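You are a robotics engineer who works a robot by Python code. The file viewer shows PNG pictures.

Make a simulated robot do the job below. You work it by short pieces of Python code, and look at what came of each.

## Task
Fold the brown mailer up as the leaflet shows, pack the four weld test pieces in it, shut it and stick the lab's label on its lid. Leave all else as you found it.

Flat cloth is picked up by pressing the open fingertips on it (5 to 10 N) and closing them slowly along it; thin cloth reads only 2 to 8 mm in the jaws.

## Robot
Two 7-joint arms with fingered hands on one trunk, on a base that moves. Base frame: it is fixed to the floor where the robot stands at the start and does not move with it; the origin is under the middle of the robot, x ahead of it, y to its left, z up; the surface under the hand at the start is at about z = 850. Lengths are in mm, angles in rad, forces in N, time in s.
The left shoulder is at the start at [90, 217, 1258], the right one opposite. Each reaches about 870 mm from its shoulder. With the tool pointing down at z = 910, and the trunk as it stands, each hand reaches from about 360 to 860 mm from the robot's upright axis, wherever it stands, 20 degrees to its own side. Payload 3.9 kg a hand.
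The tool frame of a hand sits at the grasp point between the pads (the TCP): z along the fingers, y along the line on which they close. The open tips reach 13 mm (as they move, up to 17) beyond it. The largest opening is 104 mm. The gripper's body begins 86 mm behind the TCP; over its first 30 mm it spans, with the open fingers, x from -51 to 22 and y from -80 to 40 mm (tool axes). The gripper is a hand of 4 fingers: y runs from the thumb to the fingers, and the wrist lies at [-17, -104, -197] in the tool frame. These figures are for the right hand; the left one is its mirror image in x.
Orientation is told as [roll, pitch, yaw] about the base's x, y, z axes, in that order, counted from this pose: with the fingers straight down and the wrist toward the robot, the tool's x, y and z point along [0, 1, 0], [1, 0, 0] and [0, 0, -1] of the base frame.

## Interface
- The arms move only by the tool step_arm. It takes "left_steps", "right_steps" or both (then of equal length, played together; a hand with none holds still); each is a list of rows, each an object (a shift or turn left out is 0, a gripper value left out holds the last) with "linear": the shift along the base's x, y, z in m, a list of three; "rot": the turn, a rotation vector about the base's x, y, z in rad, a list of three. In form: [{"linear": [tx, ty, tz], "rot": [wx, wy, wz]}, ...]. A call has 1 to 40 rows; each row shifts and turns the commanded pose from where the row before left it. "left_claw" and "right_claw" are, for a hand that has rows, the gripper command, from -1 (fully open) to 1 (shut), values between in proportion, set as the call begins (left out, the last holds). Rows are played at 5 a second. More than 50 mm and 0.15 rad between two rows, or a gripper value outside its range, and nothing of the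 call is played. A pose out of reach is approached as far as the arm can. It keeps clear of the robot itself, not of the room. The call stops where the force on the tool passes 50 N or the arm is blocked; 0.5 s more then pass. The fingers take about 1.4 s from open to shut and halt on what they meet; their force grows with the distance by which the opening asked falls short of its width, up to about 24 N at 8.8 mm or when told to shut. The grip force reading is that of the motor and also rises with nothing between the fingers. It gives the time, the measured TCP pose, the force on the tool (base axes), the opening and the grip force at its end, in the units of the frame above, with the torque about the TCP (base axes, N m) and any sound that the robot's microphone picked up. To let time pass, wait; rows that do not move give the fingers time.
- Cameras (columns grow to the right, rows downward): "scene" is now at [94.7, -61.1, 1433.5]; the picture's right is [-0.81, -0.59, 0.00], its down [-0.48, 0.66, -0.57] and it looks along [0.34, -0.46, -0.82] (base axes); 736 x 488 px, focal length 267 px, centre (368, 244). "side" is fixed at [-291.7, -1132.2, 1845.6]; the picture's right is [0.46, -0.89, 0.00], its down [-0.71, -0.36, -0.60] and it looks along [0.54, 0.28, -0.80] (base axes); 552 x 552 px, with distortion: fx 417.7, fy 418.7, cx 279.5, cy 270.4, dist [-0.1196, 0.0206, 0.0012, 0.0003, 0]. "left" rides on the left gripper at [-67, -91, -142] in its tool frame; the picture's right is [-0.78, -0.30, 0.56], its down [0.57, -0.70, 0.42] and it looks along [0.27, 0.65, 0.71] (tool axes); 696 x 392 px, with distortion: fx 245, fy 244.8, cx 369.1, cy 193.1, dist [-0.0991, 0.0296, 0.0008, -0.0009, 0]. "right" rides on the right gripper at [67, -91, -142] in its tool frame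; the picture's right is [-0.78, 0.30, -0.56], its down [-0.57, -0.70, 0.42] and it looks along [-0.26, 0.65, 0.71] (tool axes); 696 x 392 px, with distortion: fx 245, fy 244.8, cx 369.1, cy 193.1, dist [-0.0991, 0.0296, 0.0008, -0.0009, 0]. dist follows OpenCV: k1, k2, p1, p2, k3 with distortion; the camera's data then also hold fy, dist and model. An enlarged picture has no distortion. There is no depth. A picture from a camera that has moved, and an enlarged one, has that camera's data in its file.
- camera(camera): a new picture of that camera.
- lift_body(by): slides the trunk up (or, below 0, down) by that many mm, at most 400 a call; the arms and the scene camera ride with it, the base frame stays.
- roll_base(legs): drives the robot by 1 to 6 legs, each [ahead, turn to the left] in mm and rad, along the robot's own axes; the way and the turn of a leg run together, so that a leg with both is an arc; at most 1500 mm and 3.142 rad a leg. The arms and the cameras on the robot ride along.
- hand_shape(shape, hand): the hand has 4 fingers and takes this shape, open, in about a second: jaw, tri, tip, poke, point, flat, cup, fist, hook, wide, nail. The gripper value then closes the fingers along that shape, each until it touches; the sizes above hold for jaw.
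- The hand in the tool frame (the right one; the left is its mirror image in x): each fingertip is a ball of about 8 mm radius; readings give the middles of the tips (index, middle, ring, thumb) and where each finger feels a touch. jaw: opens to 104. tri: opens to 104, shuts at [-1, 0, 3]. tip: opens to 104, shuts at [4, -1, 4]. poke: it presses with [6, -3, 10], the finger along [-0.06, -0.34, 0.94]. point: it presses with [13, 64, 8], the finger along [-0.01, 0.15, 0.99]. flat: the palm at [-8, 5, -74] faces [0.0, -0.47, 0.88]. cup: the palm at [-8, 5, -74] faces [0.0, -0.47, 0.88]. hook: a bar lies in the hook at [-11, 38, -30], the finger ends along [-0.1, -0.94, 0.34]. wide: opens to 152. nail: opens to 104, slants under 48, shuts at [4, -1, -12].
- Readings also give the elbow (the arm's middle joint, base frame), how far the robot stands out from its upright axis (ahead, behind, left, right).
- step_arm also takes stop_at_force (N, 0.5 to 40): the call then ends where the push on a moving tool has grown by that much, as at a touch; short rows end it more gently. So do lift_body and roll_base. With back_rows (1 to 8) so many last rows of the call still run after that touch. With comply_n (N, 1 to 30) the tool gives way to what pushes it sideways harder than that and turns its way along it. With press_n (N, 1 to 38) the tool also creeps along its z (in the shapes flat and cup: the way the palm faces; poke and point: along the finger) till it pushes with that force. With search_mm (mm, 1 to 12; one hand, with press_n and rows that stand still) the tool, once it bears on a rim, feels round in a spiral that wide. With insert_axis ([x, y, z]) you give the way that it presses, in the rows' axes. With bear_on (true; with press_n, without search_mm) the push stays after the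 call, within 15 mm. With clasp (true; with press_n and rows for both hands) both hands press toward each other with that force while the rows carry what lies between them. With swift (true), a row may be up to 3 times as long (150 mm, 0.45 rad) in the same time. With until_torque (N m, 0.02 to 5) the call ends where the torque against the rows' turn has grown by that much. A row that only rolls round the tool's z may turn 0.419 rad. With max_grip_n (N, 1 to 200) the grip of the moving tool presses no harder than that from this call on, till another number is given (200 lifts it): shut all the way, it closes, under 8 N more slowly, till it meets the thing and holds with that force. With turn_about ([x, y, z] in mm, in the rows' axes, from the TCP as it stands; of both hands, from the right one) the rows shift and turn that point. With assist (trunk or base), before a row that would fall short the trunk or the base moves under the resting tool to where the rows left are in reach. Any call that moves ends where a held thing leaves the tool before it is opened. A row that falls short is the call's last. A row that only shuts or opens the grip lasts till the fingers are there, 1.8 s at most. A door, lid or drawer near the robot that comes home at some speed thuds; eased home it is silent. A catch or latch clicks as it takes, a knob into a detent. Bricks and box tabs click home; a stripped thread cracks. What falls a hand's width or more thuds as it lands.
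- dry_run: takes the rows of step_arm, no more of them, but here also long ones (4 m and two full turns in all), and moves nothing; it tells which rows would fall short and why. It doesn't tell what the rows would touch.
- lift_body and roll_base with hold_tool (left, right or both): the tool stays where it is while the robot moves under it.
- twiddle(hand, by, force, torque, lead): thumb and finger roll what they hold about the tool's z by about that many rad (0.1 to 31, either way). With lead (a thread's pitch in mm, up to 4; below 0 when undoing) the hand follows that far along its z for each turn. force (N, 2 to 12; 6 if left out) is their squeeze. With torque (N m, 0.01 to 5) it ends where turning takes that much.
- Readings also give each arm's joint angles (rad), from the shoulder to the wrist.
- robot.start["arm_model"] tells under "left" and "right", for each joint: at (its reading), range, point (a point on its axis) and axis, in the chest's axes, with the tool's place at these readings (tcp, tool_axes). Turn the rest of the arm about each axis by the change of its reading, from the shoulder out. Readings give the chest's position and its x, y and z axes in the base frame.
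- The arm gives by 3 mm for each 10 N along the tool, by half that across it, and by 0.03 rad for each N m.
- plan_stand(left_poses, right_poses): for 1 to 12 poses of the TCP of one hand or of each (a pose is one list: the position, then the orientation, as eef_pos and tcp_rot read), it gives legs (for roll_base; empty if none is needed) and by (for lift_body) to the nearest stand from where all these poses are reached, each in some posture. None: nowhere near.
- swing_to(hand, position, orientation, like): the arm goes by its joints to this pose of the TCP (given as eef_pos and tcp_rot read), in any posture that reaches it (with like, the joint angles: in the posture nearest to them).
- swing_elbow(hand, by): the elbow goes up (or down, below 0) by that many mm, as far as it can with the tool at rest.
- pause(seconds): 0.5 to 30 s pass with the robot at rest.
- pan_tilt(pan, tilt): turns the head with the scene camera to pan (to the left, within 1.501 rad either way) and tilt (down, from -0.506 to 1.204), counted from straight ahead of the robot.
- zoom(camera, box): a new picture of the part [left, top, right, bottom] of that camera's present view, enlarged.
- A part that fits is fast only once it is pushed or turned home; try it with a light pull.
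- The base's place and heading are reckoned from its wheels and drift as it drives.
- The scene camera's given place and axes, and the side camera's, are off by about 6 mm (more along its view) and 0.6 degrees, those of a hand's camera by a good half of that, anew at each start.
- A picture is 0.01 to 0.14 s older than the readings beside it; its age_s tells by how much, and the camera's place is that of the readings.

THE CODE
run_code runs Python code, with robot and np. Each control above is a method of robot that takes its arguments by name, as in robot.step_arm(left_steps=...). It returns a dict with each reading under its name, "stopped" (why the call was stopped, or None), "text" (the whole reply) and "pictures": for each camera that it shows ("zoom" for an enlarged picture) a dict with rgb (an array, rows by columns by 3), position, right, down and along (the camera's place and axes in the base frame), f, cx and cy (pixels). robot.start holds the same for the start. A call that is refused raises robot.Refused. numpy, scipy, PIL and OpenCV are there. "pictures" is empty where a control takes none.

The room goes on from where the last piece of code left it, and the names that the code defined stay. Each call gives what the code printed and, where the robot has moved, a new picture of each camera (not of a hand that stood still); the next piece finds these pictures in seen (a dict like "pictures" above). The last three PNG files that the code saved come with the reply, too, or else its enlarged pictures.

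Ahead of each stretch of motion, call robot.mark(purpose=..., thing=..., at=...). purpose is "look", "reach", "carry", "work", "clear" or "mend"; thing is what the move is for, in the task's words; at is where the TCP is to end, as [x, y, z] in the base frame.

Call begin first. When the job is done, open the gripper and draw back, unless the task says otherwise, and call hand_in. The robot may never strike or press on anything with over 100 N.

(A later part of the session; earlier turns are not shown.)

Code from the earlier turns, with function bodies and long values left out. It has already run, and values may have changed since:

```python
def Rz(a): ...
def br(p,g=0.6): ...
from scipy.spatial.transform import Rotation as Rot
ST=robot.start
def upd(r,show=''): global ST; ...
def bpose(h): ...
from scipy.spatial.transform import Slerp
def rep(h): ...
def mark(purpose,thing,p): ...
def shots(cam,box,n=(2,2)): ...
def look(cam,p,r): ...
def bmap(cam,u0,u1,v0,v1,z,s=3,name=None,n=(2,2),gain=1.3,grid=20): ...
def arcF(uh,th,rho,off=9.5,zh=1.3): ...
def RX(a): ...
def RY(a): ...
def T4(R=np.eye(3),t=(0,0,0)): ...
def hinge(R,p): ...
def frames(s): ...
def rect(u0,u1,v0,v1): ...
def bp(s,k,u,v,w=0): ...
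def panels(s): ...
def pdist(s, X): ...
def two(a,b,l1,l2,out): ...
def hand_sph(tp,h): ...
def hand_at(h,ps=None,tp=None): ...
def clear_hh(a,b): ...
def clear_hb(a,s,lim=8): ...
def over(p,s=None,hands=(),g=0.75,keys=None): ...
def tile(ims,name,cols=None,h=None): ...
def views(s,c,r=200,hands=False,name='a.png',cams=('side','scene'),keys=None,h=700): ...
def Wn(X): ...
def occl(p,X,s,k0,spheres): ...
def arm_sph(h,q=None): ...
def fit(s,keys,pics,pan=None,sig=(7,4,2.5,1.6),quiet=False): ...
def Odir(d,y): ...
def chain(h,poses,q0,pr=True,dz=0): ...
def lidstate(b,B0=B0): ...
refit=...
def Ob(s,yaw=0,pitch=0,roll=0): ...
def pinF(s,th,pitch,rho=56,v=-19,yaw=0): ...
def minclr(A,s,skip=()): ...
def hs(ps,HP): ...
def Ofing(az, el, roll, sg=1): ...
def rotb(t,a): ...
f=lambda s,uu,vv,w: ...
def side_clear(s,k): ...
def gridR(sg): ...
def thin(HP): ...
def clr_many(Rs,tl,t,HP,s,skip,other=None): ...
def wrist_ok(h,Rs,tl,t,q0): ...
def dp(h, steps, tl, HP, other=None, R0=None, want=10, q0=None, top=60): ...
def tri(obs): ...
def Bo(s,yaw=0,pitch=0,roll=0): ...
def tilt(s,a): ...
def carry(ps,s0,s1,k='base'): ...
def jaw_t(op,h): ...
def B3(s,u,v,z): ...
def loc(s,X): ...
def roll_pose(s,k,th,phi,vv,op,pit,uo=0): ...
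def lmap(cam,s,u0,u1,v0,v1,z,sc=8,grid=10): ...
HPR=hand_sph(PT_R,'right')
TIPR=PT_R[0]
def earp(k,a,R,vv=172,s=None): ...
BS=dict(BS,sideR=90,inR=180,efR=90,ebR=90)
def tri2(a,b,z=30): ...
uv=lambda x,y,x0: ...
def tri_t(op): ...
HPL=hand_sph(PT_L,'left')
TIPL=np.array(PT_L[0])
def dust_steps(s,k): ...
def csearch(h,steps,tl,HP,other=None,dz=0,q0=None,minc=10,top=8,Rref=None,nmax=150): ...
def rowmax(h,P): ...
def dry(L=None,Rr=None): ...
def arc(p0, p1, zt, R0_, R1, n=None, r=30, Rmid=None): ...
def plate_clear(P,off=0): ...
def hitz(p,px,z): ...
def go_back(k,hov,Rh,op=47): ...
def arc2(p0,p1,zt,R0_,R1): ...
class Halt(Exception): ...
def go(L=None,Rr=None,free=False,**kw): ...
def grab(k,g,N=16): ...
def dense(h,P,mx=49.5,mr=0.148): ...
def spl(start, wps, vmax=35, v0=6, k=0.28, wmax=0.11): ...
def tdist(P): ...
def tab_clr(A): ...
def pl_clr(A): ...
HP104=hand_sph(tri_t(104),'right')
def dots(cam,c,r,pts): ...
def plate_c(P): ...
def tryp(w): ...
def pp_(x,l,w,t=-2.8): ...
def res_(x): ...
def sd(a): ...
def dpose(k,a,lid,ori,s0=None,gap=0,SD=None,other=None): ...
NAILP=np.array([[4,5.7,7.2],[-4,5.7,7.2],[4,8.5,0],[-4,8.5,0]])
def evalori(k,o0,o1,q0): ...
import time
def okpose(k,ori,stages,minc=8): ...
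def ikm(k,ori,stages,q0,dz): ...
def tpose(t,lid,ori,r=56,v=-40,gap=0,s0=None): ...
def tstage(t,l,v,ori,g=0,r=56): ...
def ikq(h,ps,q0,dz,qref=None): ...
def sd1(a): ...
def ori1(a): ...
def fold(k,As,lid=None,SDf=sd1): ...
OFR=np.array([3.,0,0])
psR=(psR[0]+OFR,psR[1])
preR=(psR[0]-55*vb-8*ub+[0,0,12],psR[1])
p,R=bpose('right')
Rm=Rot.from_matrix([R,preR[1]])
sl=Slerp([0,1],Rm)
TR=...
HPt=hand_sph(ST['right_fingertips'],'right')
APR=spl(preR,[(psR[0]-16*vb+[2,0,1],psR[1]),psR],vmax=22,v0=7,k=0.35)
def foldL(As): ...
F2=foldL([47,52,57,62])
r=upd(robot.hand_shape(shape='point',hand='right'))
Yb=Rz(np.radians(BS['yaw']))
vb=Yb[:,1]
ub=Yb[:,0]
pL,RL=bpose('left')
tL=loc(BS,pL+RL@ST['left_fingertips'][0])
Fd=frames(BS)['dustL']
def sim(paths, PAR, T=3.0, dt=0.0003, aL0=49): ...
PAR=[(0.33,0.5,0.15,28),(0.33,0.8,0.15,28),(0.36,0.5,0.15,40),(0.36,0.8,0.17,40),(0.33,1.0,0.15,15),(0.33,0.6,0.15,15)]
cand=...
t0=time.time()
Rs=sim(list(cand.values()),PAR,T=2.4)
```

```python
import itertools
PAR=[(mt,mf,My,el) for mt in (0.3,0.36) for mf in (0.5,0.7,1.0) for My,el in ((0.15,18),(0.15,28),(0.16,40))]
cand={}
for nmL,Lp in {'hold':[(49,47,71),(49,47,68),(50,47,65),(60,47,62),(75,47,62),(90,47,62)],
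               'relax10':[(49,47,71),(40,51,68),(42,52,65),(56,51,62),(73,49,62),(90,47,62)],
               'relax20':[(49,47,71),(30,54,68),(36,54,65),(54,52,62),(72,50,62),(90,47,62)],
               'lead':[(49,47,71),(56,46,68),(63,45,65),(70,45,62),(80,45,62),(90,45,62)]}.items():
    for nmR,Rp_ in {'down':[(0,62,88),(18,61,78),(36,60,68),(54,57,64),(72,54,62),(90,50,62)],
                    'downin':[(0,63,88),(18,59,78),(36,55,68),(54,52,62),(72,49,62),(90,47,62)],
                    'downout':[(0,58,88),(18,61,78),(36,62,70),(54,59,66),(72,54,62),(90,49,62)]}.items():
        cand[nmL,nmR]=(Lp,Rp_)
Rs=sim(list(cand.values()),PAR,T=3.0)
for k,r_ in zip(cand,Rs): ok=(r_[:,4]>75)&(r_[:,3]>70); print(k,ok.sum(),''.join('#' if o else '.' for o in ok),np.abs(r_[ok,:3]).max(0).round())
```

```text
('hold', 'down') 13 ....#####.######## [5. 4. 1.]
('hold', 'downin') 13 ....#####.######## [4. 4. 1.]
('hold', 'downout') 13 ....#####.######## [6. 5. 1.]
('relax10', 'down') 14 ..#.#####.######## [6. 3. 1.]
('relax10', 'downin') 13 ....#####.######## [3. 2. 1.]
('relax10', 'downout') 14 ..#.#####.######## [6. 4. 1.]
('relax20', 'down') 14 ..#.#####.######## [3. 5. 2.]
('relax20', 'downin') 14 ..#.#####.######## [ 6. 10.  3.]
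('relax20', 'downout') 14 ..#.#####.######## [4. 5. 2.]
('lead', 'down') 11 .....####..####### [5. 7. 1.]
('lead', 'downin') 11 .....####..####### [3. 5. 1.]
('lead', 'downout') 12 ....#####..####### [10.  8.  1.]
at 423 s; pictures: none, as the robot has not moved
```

```python
OFR=np.array([3.5,0,0])
def dp_(k,a,d,s,gap=0,lid=None,az=None,ori=None,S=None):
    S=S or BS; o=ori or (az if az is not None else ori1(a)[0],15,120)
    ps=dpose(k,a,S['lid'] if lid is None else lid,o,s0=S,SD=(s,d),gap=gap)[0]
    return (ps[0]+(OFR if k=='R' else 0),ps[1])
psR=dp_('R',0,60,86,gap=6)
APR=spl(bpose('right'),[(psR[0]-18*vb+3*ub,psR[1]),psR],vmax=22,v0=7,k=0.35)
pL,RL=bpose('left'); azL=11
L1=[(pL,RL)]*(len(APR)-2)+[dp_('L',46,48,71,gap=-1.5,az=azL),dp_('L',43,50,70,gap=-1.5,az=azL)]
R2=[dp_('R',a,d,s,gap=-1) for a,d,s in ((0,60,86),(6,60,83),(13,60,79),(20,60,75),(27,59,71),(34,59,68))]
L2=[dp_('L',a,d,s,gap=-1.5,az=azL) for a,d,s in ((41,51,69),(40,51,68),(40,51,67),(40,52,66),(41,52,65),(42,52,65))]
print([x[0].round() for x in (L1[-3:]+L2)])
for x in APR: print(minclr(hs((x[0]-OFR,x[1]),HPR),BS),end=' ')
for x,a in zip(R2,(0,6,13,20,27,34)): print(clear_hb(hs((x[0]-OFR,x[1]),HPR),dict(BS,dustR=a),12))
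if dry(L1+L2,APR+R2):
    mark('work','right dust flap of the mailer',R2[-1][0])
    r=go(L1+L2,APR+R2); print(r.get('left_touch'),r.get('right_touch'))
    refit(['u','v','yaw','back','lid','dustL','dustR','tuck'],s=dict(BS,dustL=42,dustR=30),c=[45,-25,140],r=250,h=800,hands=True)
```

```text
[array([-26., 119., 111.]), array([-27., 122., 108.]), array([-27., 125., 107.]), array([-27., 127., 106.]), array([-26., 127., 105.]), array([-26., 127., 104.]), array([-27., 128., 103.]), array([-27., 127., 102.]), array([-28., 127., 102.])]
(28.5, 'dustR-idxtip') (20.2, 'dustR-idxtip') (12.1, 'dustR-idxtip') (9.1, 'dustR-idxtip') (6.6, 'dustR-idxtip') ['dustR-idx -1', 'dustR-idxtip -1']
['dustR-idx 0', 'dustR-idxtip -1']
['dustR-idx 1', 'dustR-idxtip -1']
['dustR-idx 2', 'dustR-idxtip -1']
['dustR-idx 3', 'dustR-idxtip -1']
['dustR-idx 4', 'dustR-idxtip -1']
['every row is in reach']
  > right_touch: [[15.4, 60.0, 1.4], -, -, -]
  > heard: click, click
left t=425 pos [-28.  125.6 101.9] ypr [ 12.4 -29.  -72.7] F [-0.5  0.2  0.3] T [-0.02 -0.   -0.04] open 96.0 grip 0.1 q [-0.48  0.2   0.09  1.86  2.06 -0.86 -0.84]
right t=425 pos [  36.8 -197.2  105.6] ypr [ 16.4 -28.9  72.9] F [ 1.2 -0.4  1.8] T [ 0.05  0.07 -0.07] open 0.2 grip 0.2 q [ 0.63  1.03 -1.61  1.32  0.66  1.14  1.31]
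None [[15.4, 60.0, 1.4], None, None, None]
{'u': -2.9, 'v': -27.4, 'yaw': 9.8, 'back': 92.2, 'lid': -2.1, 'dustL': 43.1, 'dustR': 25.3, 'tuck': 20.3} n 1912 med 0.7
at 425 s; pictures: scene, right, left, side, a.png
```

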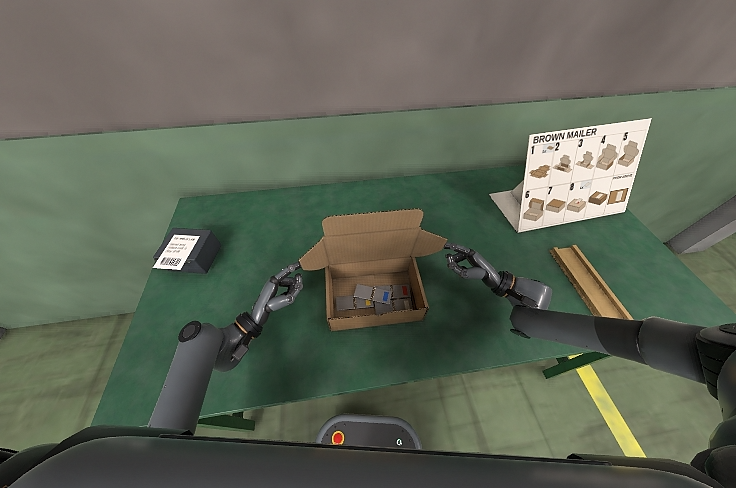

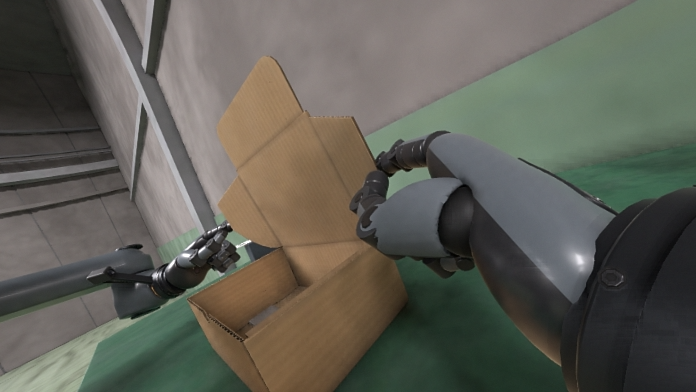

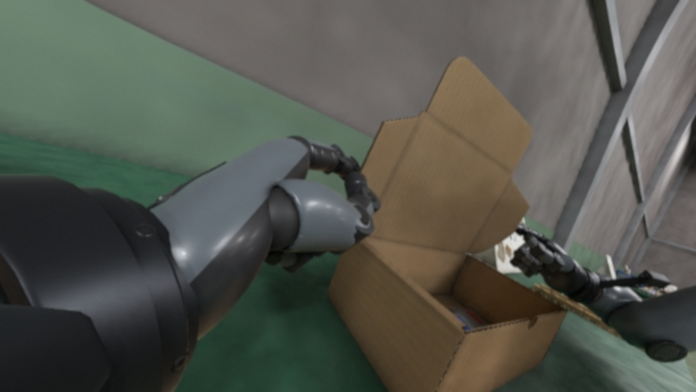

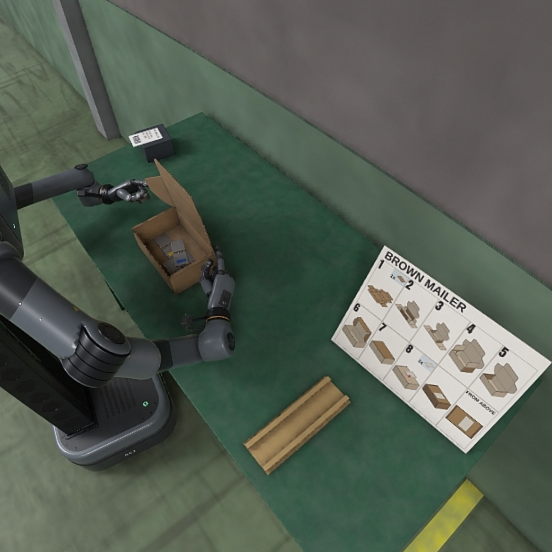

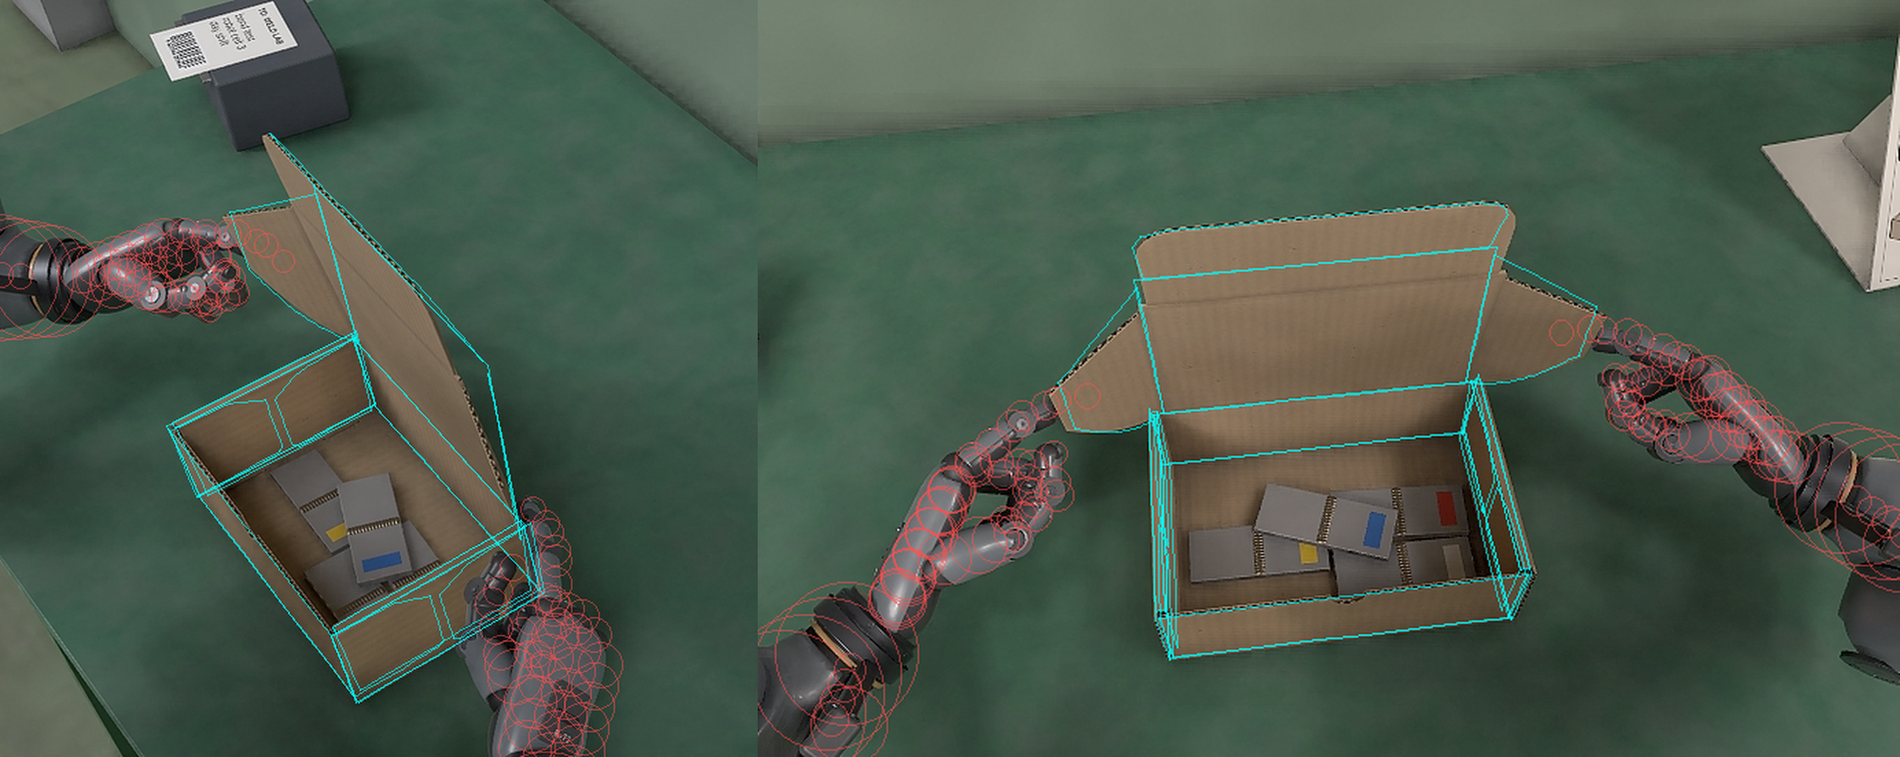

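```python
print(r['text'][:1500])
refit(['u','v','yaw','back','lid','dustL','dustR','tuck'],s=dict(BS,back=89,lid=9,tuck=0,dustL=33,dustR=15),c=[45,-25,140],r=230,h=800,hands=False)
ims=[br(look('right',B3(BS,70,-115,80),50)),br(look('left',B3(BS,70,115,80),50)),br(look('scene',B3(BS,50,-110,60),70)),br(look('scene',B3(BS,50,110,60),70))]
tile(ims,'b.png',2,h=480)
```

```text
clock: 425.4
left_eef_pos: [350.9, -329.1, 951.9]
left_tcp_rot: [-1.268, -0.507, -0.379]
left_ft_force: [-0.3, 0.4, 0.3]
left_torque: [-0.02, 0.01, -0.04]
left_opening: 96.0
left_grip_force: 0.1
left_shape: point
left_fingertips: [[-13.1, 63.5, 0.2], [11.7, -7.3, -56.9], [29.8, -10.2, -61.1], [-19.1, 29.2, -25.5]]
left_joint angles: [-0.475, 0.195, 0.094, 1.864, 2.061, -0.857, -0.845]
left_elbow: [24.1, 28.8, 1076.5]
right_eef_pos: [223.6, -632.7, 955.6]
right_tcp_rot: [1.272, -0.504, -0.309]
right_ft_force: [0.8, -1.0, 1.8]
right_torque: [0.08, 0.03, -0.07]
right_opening: 0.2
right_grip_force: 0.2
right_shape: point
right_fingertips: [[13.4, 65.7, -0.4], [-10.7, -7.2, -55.4], [-29.5, -10.1, -60.5], [18.8, 30.0, -26.6]]
right_touch: [[15.4, 60.0, 1.4], -, -, -]
right_joint angles: [0.63, 1.026, -1.613, 1.323, 0.656, 1.14, 1.312]
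right_elbow: [-158.8, -711.3, 1213.0]
left joints allow a turn about the tool's z of: [2.618, -0.349]
right joints allow a turn about the tool's z of: [1.571, -0.873]
trunk travel left (down, up): [-790.0, 150.0]
robot x, y, heading: [-94.1, -219.0, -0.589]
stands out: [558.0, 244.0, 389.0, 512.0]
chest position: [-93.1, -223.5, 1339.1]
chest axes: [[0.829, -0.5593, 0.0], [0.5593, 0.829, 0.0004], [-0.0002, -0.0003, 1.0]]
head pan, tilt: [0.051, 0.93]
heard: click, click
{'u': -2.9, 'v': -27.5, 'yaw': 9.7, 'back': 92.1, 'lid': 5.4, 'dustL': 32.2, 'dustR': 17.3, 'tuck': 0.4} n 1979 med 0.7
at 425 s; pictures: a.png, b.png
```

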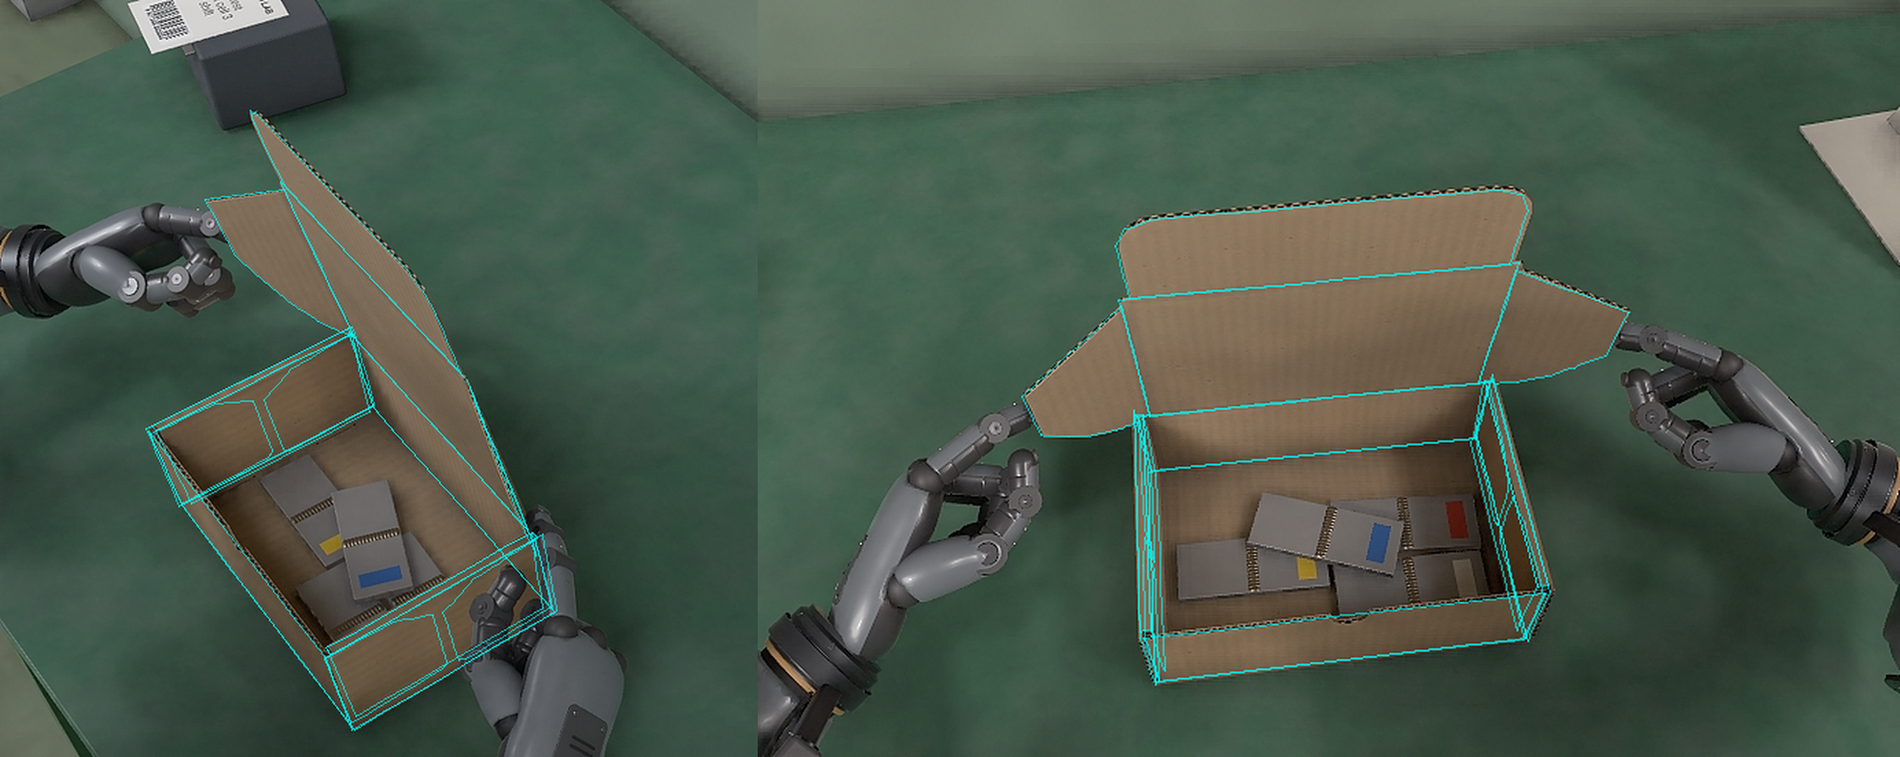

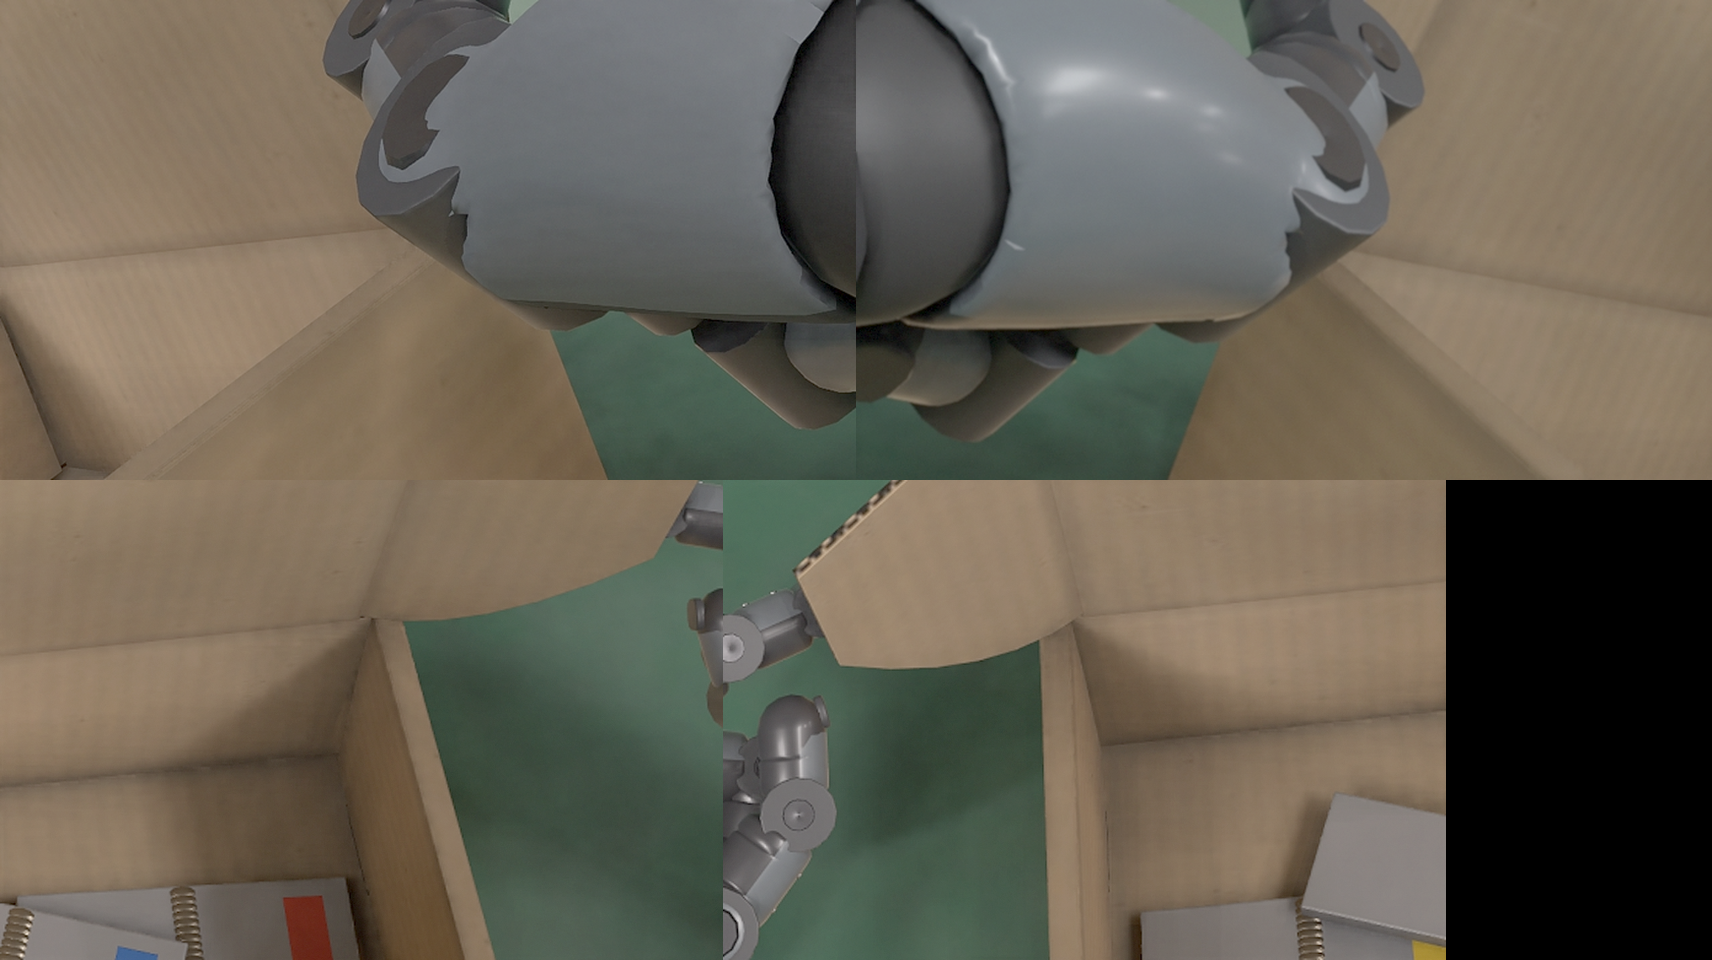

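```python
def fin(k,S=None):
    S=S or BS; h='left' if k=='L' else 'right'; p,R=bpose(h); F=frames(S)['dust'+k]; sg=1 if k=='L' else -1
    x=(p-(OFR if k=='R' else 0)+R@(TIPL if k=='L' else TIPR)-F[:3,3])@F[:3,:3]
    return np.array([x[0]-154.5,sg*x[1]-110,x[2]]).round(1)
print(fin('L'),fin('R'))
sL,dL,wL=fin('L'); sR,dR,wR=fin('R')
aR=[23,30,38,46,54,61,67]; aL=[33,35,40,47,54,61,67]; ll=np.linspace(5,3,7)
R3=[dp_('R',a,np.interp(a,[17,67],[dR,dR-4]),np.interp(a,[17,40,67],[sR,sR,sR+6]),gap=9.3*0-(wR+9.3),lid=l,az=np.interp(a,[17,67],[2,17])) for a,l in zip(aR,ll)]
L3=[dp_('L',a,np.interp(a,[32,67],[dL,dL+1]),np.interp(a,[32,45,67],[sL,sL,sL+6]),gap=-1.5,lid=l,az=np.interp(a,[32,67],[11,17])) for a,l in zip(aL,ll)]
print([x[0].round() for x in [bpose('left')]+L3]); print([x[0].round() for x in [bpose('right')]+R3])
for xl,xr,a,b,l in zip(L3,R3,aL,aR,ll):
    S=dict(BS,dustL=a,dustR=b,lid=l); print(clear_hb(hs(xl,HPL),S,12),clear_hb(hs((xr[0]-OFR,xr[1]),HPR),S,12))
dry(L3,R3)
```

```text
[ 67.5  44.1 -10.8] [69.8 53.7 -6.7]
[array([-28., 126., 102.]), array([-30., 123., 102.]), array([-31., 122., 102.]), array([-34., 119., 102.]), array([-38., 115., 102.]), array([-41., 109., 103.]), array([-44., 104., 105.]), array([-46.,  99., 107.])]
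[array([  37., -197.,  106.]), array([  31., -195.,  105.]), array([  25., -191.,  105.]), array([  18., -187.,  104.]), array([  12., -181.,  105.]), array([   6., -175.,  106.]), array([   2., -168.,  108.]), array([  -2., -163.,  109.])]
['dustL-idx 2', 'dustL-idxtip -1', 'dustL-thtip 9'] ['dustR-idx 0', 'dustR-idxtip -3']
['dustL-idx 2', 'dustL-idxtip -1', 'dustL-thtip 9'] ['dustR-idx 1', 'dustR-idxtip -3']
['dustL-idx 2', 'dustL-idxtip -1', 'dustL-thtip 8'] ['dustR-idx 2', 'dustR-idxtip -3']
['dustL-idx 3', 'dustL-idxtip -2', 'dustL-thtip 9'] ['dustR-idx 3', 'dustR-idxtip -3']
['dustL-idx 4', 'dustL-idxtip -2', 'dustL-thtip 9'] ['dustR-idx 3', 'dustR-idxtip -3']
['dustL-idx 5', 'dustL-idxtip -2', 'dustL-thtip 11'] ['dustR-idx 4', 'dustR-idxtip -3']
['dustL-idx 5', 'dustL-idxtip -2'] ['dustR-idx 4', 'dustR-idxtip -3']
['every row is in reach']
at 425 s; pictures: scene, side
```

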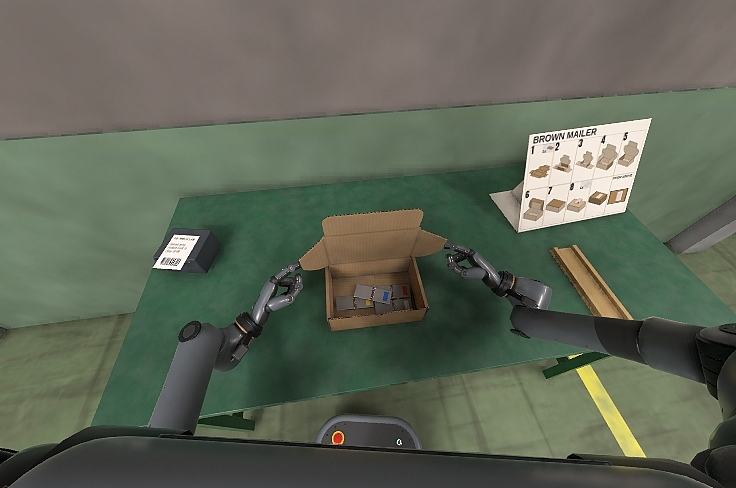

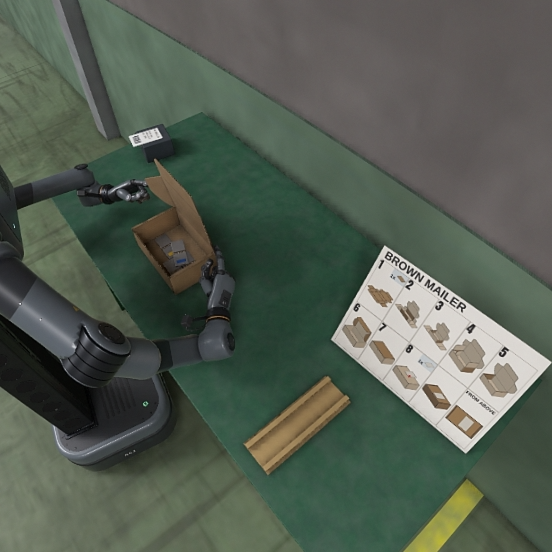

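```python
L3=[dp_('L',a,np.interp(a,[32,67],[50,48]),np.interp(a,[32,45,67],[sL,sL,sL+7]),gap=-1.5,lid=l,az=np.interp(a,[32,67],[11,17])) for a,l in zip([31,34,40,47,54,61,67],ll)]
mark('work','dust flaps of the mailer',R3[-1][0])
r=go(L3,R3); print(r.get('left_touch'),r.get('right_touch'))
refit(['u','v','yaw','back','lid','dustL','dustR'],s=dict(BS,dustL=64,dustR=64,lid=5,tuck=0),c=[45,-25,140],r=230,h=800,hands=False)
print(fin('L'),fin('R'))
```

```text
> left_touch: [[-16.7, 58.6, 3.6], -, -, -]
  > right_touch: [[14.5, 58.9, 4.8], -, -, -]
left t=427 pos [-46.8 100.9 107.6] ypr [ 18.2 -28.8 -73.3] F [ 0.5  2.1 -0.8] T [-0.07  0.09  0.08] open 96.0 grip 0.0 q [-0.6   0.21 -0.01  1.97  2.16 -0.69 -0.96]
right t=427 pos [  -1.  -161.5  107.4] ypr [  1.6 -28.6  72.6] F [ 1.1 -1.2 -1.2] T [ 0.08  0.06 -0.08] open 0.2 grip 0.1 q [ 0.41  1.15 -1.45  1.77  0.96  0.88  0.86]
[[-16.7, 58.6, 3.6], None, None, None] [[14.5, 58.9, 4.8], None, None, None]
{'u': -8.2, 'v': -27.5, 'yaw': 10.1, 'back': 91.3, 'lid': 2.3, 'dustL': 63.6, 'dustR': 70.3} n 1818 med 0.7
[72.9 43.7 -7.2] [ 72.2  47.1 -10. ]
at 427 s; pictures: scene, right, left, side, a.png
```

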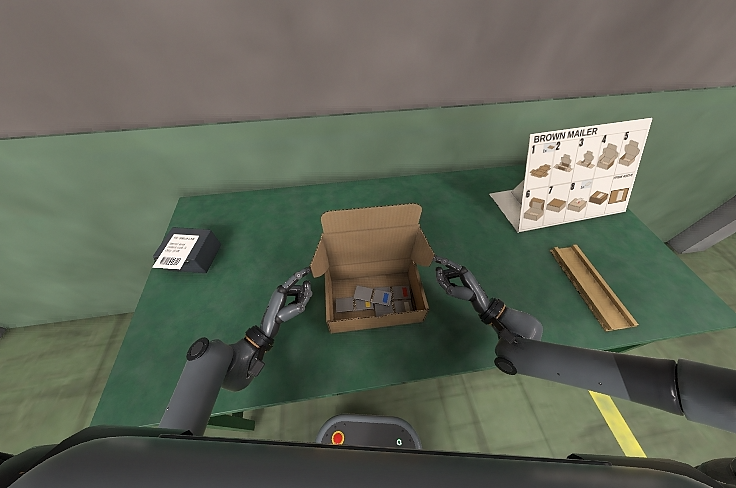

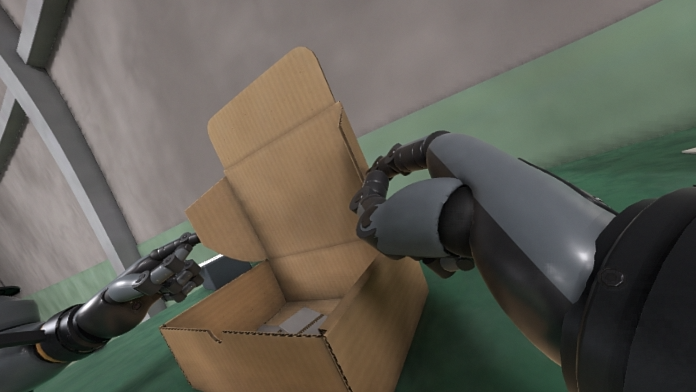

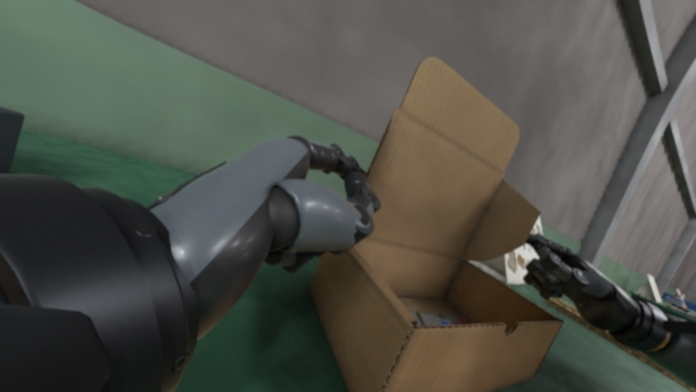

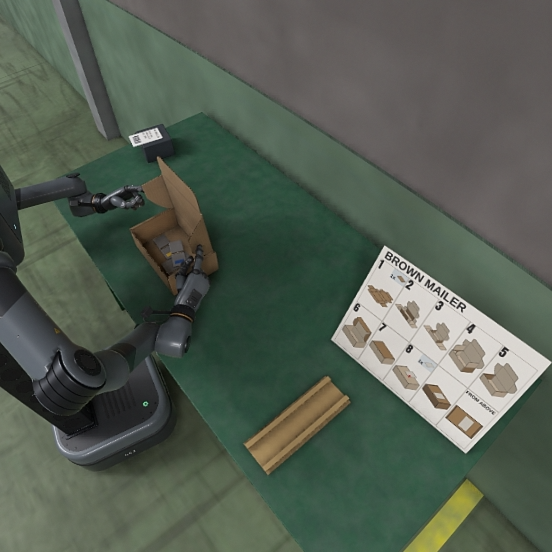

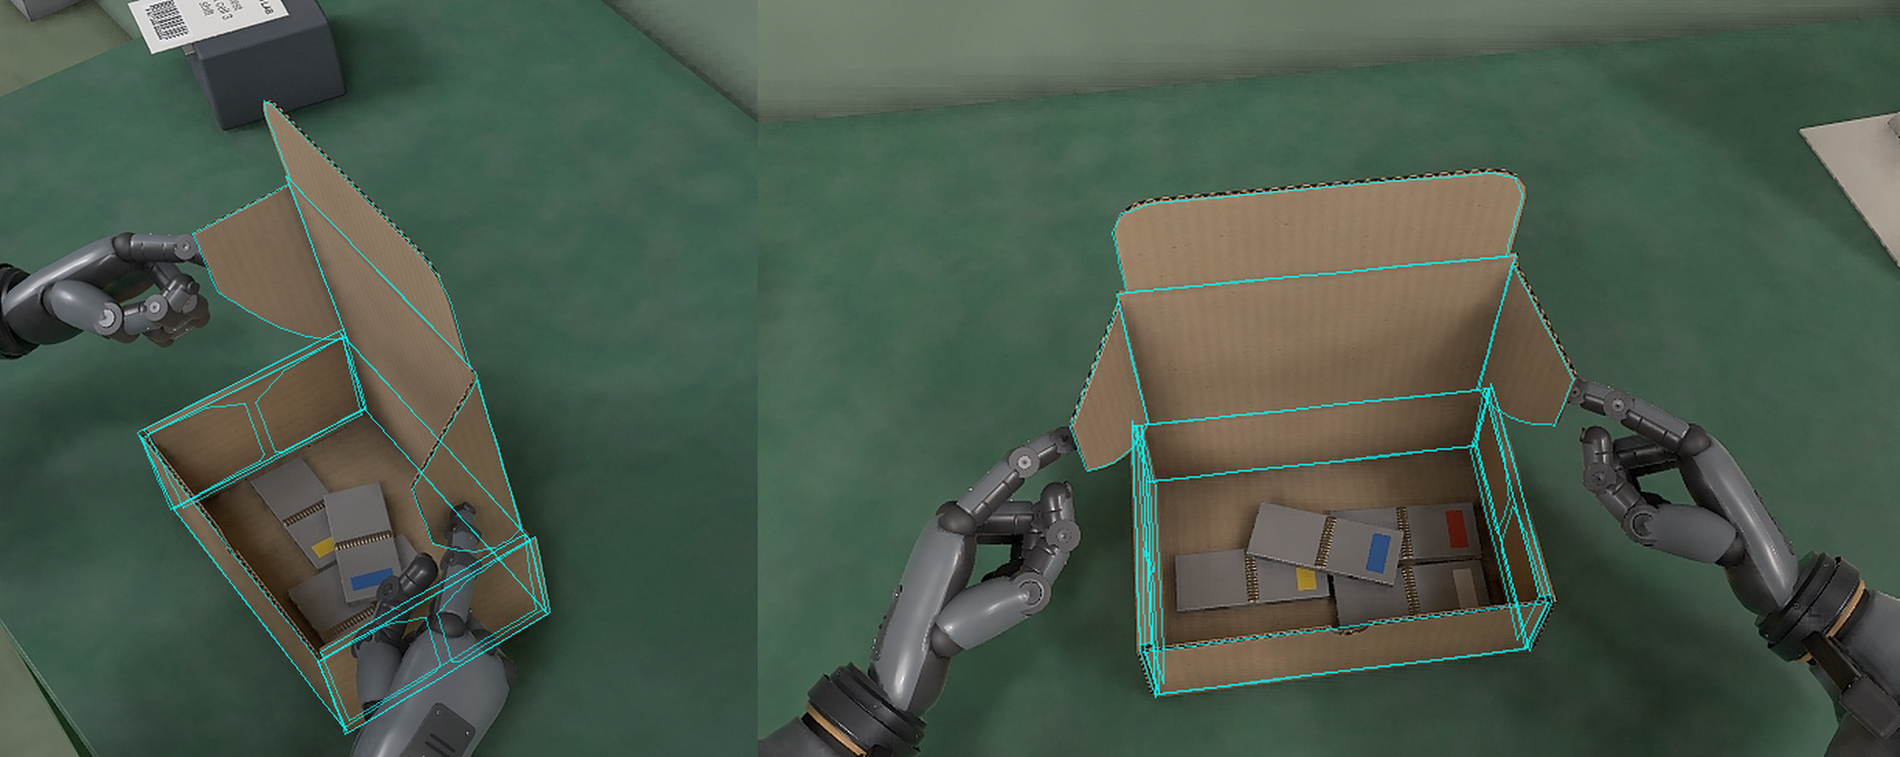

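```python
Yb=Rz(np.radians(BS['yaw'])); vb=Yb[:,1]; ub=Yb[:,0]
for ori_end in ((26,15,120),(22,22,125),(25,25,122),(20,20,130),(15,12,125),(28,28,128)):
    o=[]
    for l in (3,20,35,46):
        S=dict(BS,dustL=93,dustR=93,lid=l); ps,ss,c=dpose('L',93,l,ori_end,s0=S,SD=(90,44))
        o.append((minclr(hs(ps,HPL),S,[('dustL','idx')]),ikq('left',ps,ST['left_joint angles'],0)[1],ikq('right',dp_('R',93,44,90,lid=l,ori=ori_end),ST['right_joint angles'],0)[1]))
    print(ori_end,round((NAILP@c).max(),1),o)
```

```text
(26, 15, 120) 6.8 [((19.0, 'dustL-thtip'), 0.42, 0.54), ((18.4, 'dustL-thtip'), 0.38, 0.57), ((12.2, 'sideL-th'), 0.37, 0.63), ((-2.7, 'sideL-th'), 0.37, 0.7)]
(22, 22, 125) 7.9 [((22.1, 'dustL-thtip'), 0.37, 0.55), ((21.5, 'dustL-thtip'), 0.41, 0.57), ((15.1, 'sideL-th'), 0.4, 0.63), ((2.8, 'sideL-th'), 0.4, 0.69)]
(25, 25, 122) 7.5 [((20.2, 'dustL-thtip'), 0.28, 0.43), ((19.0, 'dustL-thtip'), 0.32, 0.45), ((16.9, 'dustL-thtip'), 0.34, 0.51), ((3.1, 'sideL-th'), 0.34, 0.56)]
(20, 20, 130) 8.2 [((23.6, 'dustL-thtip'), 0.46, 0.68), ((23.6, 'dustL-thtip'), 0.48, 0.7), ((12.9, 'sideL-th'), 0.46, 0.76), ((1.6, 'table-wrist'), 0.47, 0.82)]
(15, 12, 125) 7.8 [((24.2, 'dustL-thtip'), 0.57, 0.79), ((19.2, 'table-wrist'), 0.53, 0.82), ((-2.3, 'table-wrist'), 0.51, 0.88), ((-20.1, 'table-wrist'), 0.49, 0.91)]
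(28, 28, 128) 7.7 [((20.2, 'dustL-thtip'), 0.27, 0.43), ((19.2, 'dustL-thtip'), 0.31, 0.45), ((15.6, 'sideL-th'), 0.33, 0.5), ((1.8, 'sideL-th'), 0.33, 0.56)]
at 427 s; pictures: none, as the robot has not moved
```

```python
res=[]
for l in (42,):
  S=dict(BS,dustL=93,dustR=93,lid=l)
  for az in (5,12,20,28,36):
    for el in (5,12,20,28,36):
        for roll in (85,95,105,115,125):
            ps,ss,c=dpose('L',93,l,(az,el,roll),s0=S,SD=(92,42)); nl=(NAILP@c).max()
            if nl>8.0: continue
            m=minclr(hs(ps,HPL),S,[('dustL','idx')]); wz=(ps[0]+ps[1]@[17,-104,-197])[2]
            if m[0]>=10 and wz>80: print(l,(az,el,roll),round(nl,1),m,round(wz),ikq('left',ps,ST['left_joint angles'],0)[1],ikq('right',dp_('R',93,42,92,lid=l,ori=(az,el,roll)),ST['right_joint angles'],0)[1])
```

```text
42 (5, 5, 85) 7.3 (22.2, 'sideL-ring') 118 0.38 0.54
42 (5, 5, 95) 7.4 (22.7, 'spL-mid') 89 0.46 0.68
42 (5, 12, 85) 7.5 (22.2, 'dustL-thtip') 142 0.3 0.45
42 (5, 12, 95) 7.8 (23.4, 'dustL-thtip') 114 0.39 0.58
42 (5, 20, 85) 7.7 (20.3, 'dustL-thtip') 170 0.16 0.34
42 (5, 28, 85) 7.7 (18.0, 'dustL-thtip') 196 0.03 0.24
42 (5, 36, 85) 7.5 (15.4, 'dustL-thtip') 220 0.03 0.19
42 (12, 5, 85) 6.4 (15.3, 'sideL-ring') 118 0.36 0.46
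42 (12, 5, 95) 6.7 (16.2, 'sideL-mid') 89 0.4 0.59
42 (12, 12, 85) 6.7 (18.2, 'dustL-thtip') 142 0.28 0.36
42 (12, 12, 95) 7.0 (19.1, 'dustL-thtip') 114 0.36 0.49
42 (12, 12, 105) 7.4 (19.6, 'sideL-th') 87 0.41 0.63
42 (12, 20, 85) 6.8 (16.4, 'dustL-thtip') 170 0.14 0.26
42 (12, 20, 95) 7.3 (18.1, 'dustL-thtip') 142 0.28 0.38
42 (12, 20, 105) 7.8 (19.9, 'dustL-thtip') 116 0.35 0.52
42 (12, 28, 85) 6.8 (14.3, 'dustL-thtip') 196 0.03 0.19
42 (12, 28, 95) 7.4 (16.6, 'dustL-thtip') 170 0.21 0.28
42 (12, 36, 85) 6.7 (11.8, 'dustL-thtip') 220 0.03 0.15
42 (12, 36, 95) 7.4 (14.8, 'dustL-thtip') 196 0.03 0.2
42 (20, 12, 85) 5.6 (11.8, 'sideL-ring') 142 0.27 0.3
42 (20, 12, 95) 6.1 (14.1, 'dustL-thtip') 114 0.33 0.41
42 (20, 12, 105) 6.5 (12.0, 'sideL-mid') 87 0.34 0.55
42 (20, 20, 85) 5.8 (11.9, 'dustL-thtip') 170 0.18 0.21
42 (20, 20, 95) 6.3 (13.2, 'dustL-thtip') 142 0.26 0.31
42 (20, 20, 105) 6.9 (14.8, 'dustL-thtip') 116 0.34 0.43
42 (20, 20, 115) 7.5 (13.3, 'sideL-th') 92 0.36 0.57
42 (20, 28, 85) 5.8 (10.0, 'dustL-thtip') 196 0.03 0.15
42 (20, 28, 95) 6.4 (12.0, 'dustL-thtip') 170 0.19 0.22
42 (20, 28, 105) 7.1 (14.2, 'dustL-thtip') 145 0.25 0.32
42 (20, 28, 115) 7.8 (16.7, 'dustL-thtip') 123 0.31 0.44
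42 (20, 36, 95) 6.4 (10.4, 'dustL-thtip') 196 0.05 0.16
42 (20, 36, 105) 7.2 (13.1, 'dustL-thtip') 174 0.18 0.23
42 (20, 36, 115) 7.9 (16.2, 'dustL-thtip') 153 0.23 0.32
42 (28, 20, 115) 6.5 (11.5, 'dustL-thtip') 92 0.29 0.49
42 (28, 28, 115) 6.8 (11.4, 'dustL-thtip') 123 0.29 0.37
42 (28, 36, 115) 6.9 (11.1, 'dustL-thtip') 153 0.22 0.27
42 (28, 36, 125) 7.7 (14.4, 'dustL-thtip') 135 0.26 0.36
at 427 s; pictures: none, as the robot has not moved
```

```python
def oriB(l): return tuple(np.interp(l,[2,44],[a,b]) for a,b in ((20,14),(15,13),(120,100)))
sL,dL,wL=fin('L'); sR,dR,wR=fin('R'); GL,GRr=-1.8,0.3
fs=np.array([0.2,0.42,0.64,0.85,1.0])
L4=[dp_('L',BS['dustL']+(94-BS['dustL'])*f_,dL+(43-dL)*f_,sL+(89-sL)*f_,gap=GL,lid=2,ori=(17+3*f_,15,120)) for f_ in fs]
R4=[dp_('R',BS['dustR']+(94-BS['dustR'])*f_,dR+(43-dR)*f_,sR+(89-sR)*f_,gap=GRr,lid=2,ori=(17+3*f_,15,120)) for f_ in fs]
for l in (5,10,15): L4.append(dp_('L',94,43,89,gap=GL,lid=l,ori=oriB(l))); R4.append(dp_('R',94,43,89,gap=GRr,lid=l,ori=oriB(l)))
if dry(L4,R4):
    mark('work','dust flaps and lid of the mailer',R4[-1][0])
    r=go(L4,R4); print(r.get('left_touch'),r.get('right_touch'),r.get('heard'))
    refit(['u','v','yaw','back','lid','dustL','dustR'],s=dict(BS,dustL=93,dustR=93,lid=13,tuck=0),c=[35,-25,140],r=230,h=800,hands=False)
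    print(fin('L'),fin('R'))
```

```text
['every row is in reach']
  > left_touch: [[-15.2, 62.5, 4.4], -, -, -]
  > right_touch: [[15.7, 62.8, 5.5], -, -, -]
left t=429 pos [-73.8  69.7 116.4] ypr [ 21.9 -23.4 -74. ] F [0.8 1.8 0.7] T [-0.04 -0.07  0.06] open 96.0 grip 0.1 q [-0.72  0.22 -0.13  2.1   2.16 -0.53 -0.96]
right t=429 pos [ -30.4 -144.6  118.6] ypr [ -2.4 -23.1  74.3] F [ 0.1 -1.   0.2] T [ 0.03 -0.01 -0.1 ] open 0.2 grip 0.1 q [ 0.32  1.2  -1.38  1.96  1.09  0.79  0.74]
[[-15.2, 62.5, 4.4], None, None, None] [[15.7, 62.8, 5.5], None, None, None] None
{'u': -10.1, 'v': -27.0, 'yaw': 10.6, 'back': 92.0, 'lid': 7.6, 'dustL': 91.1, 'dustR': 89.9} n 1654 med 0.7
[84.5 52.1 -4.2] [86.  53.  -8.9]
at 429 s; pictures: scene, right, left, side, a.png
```

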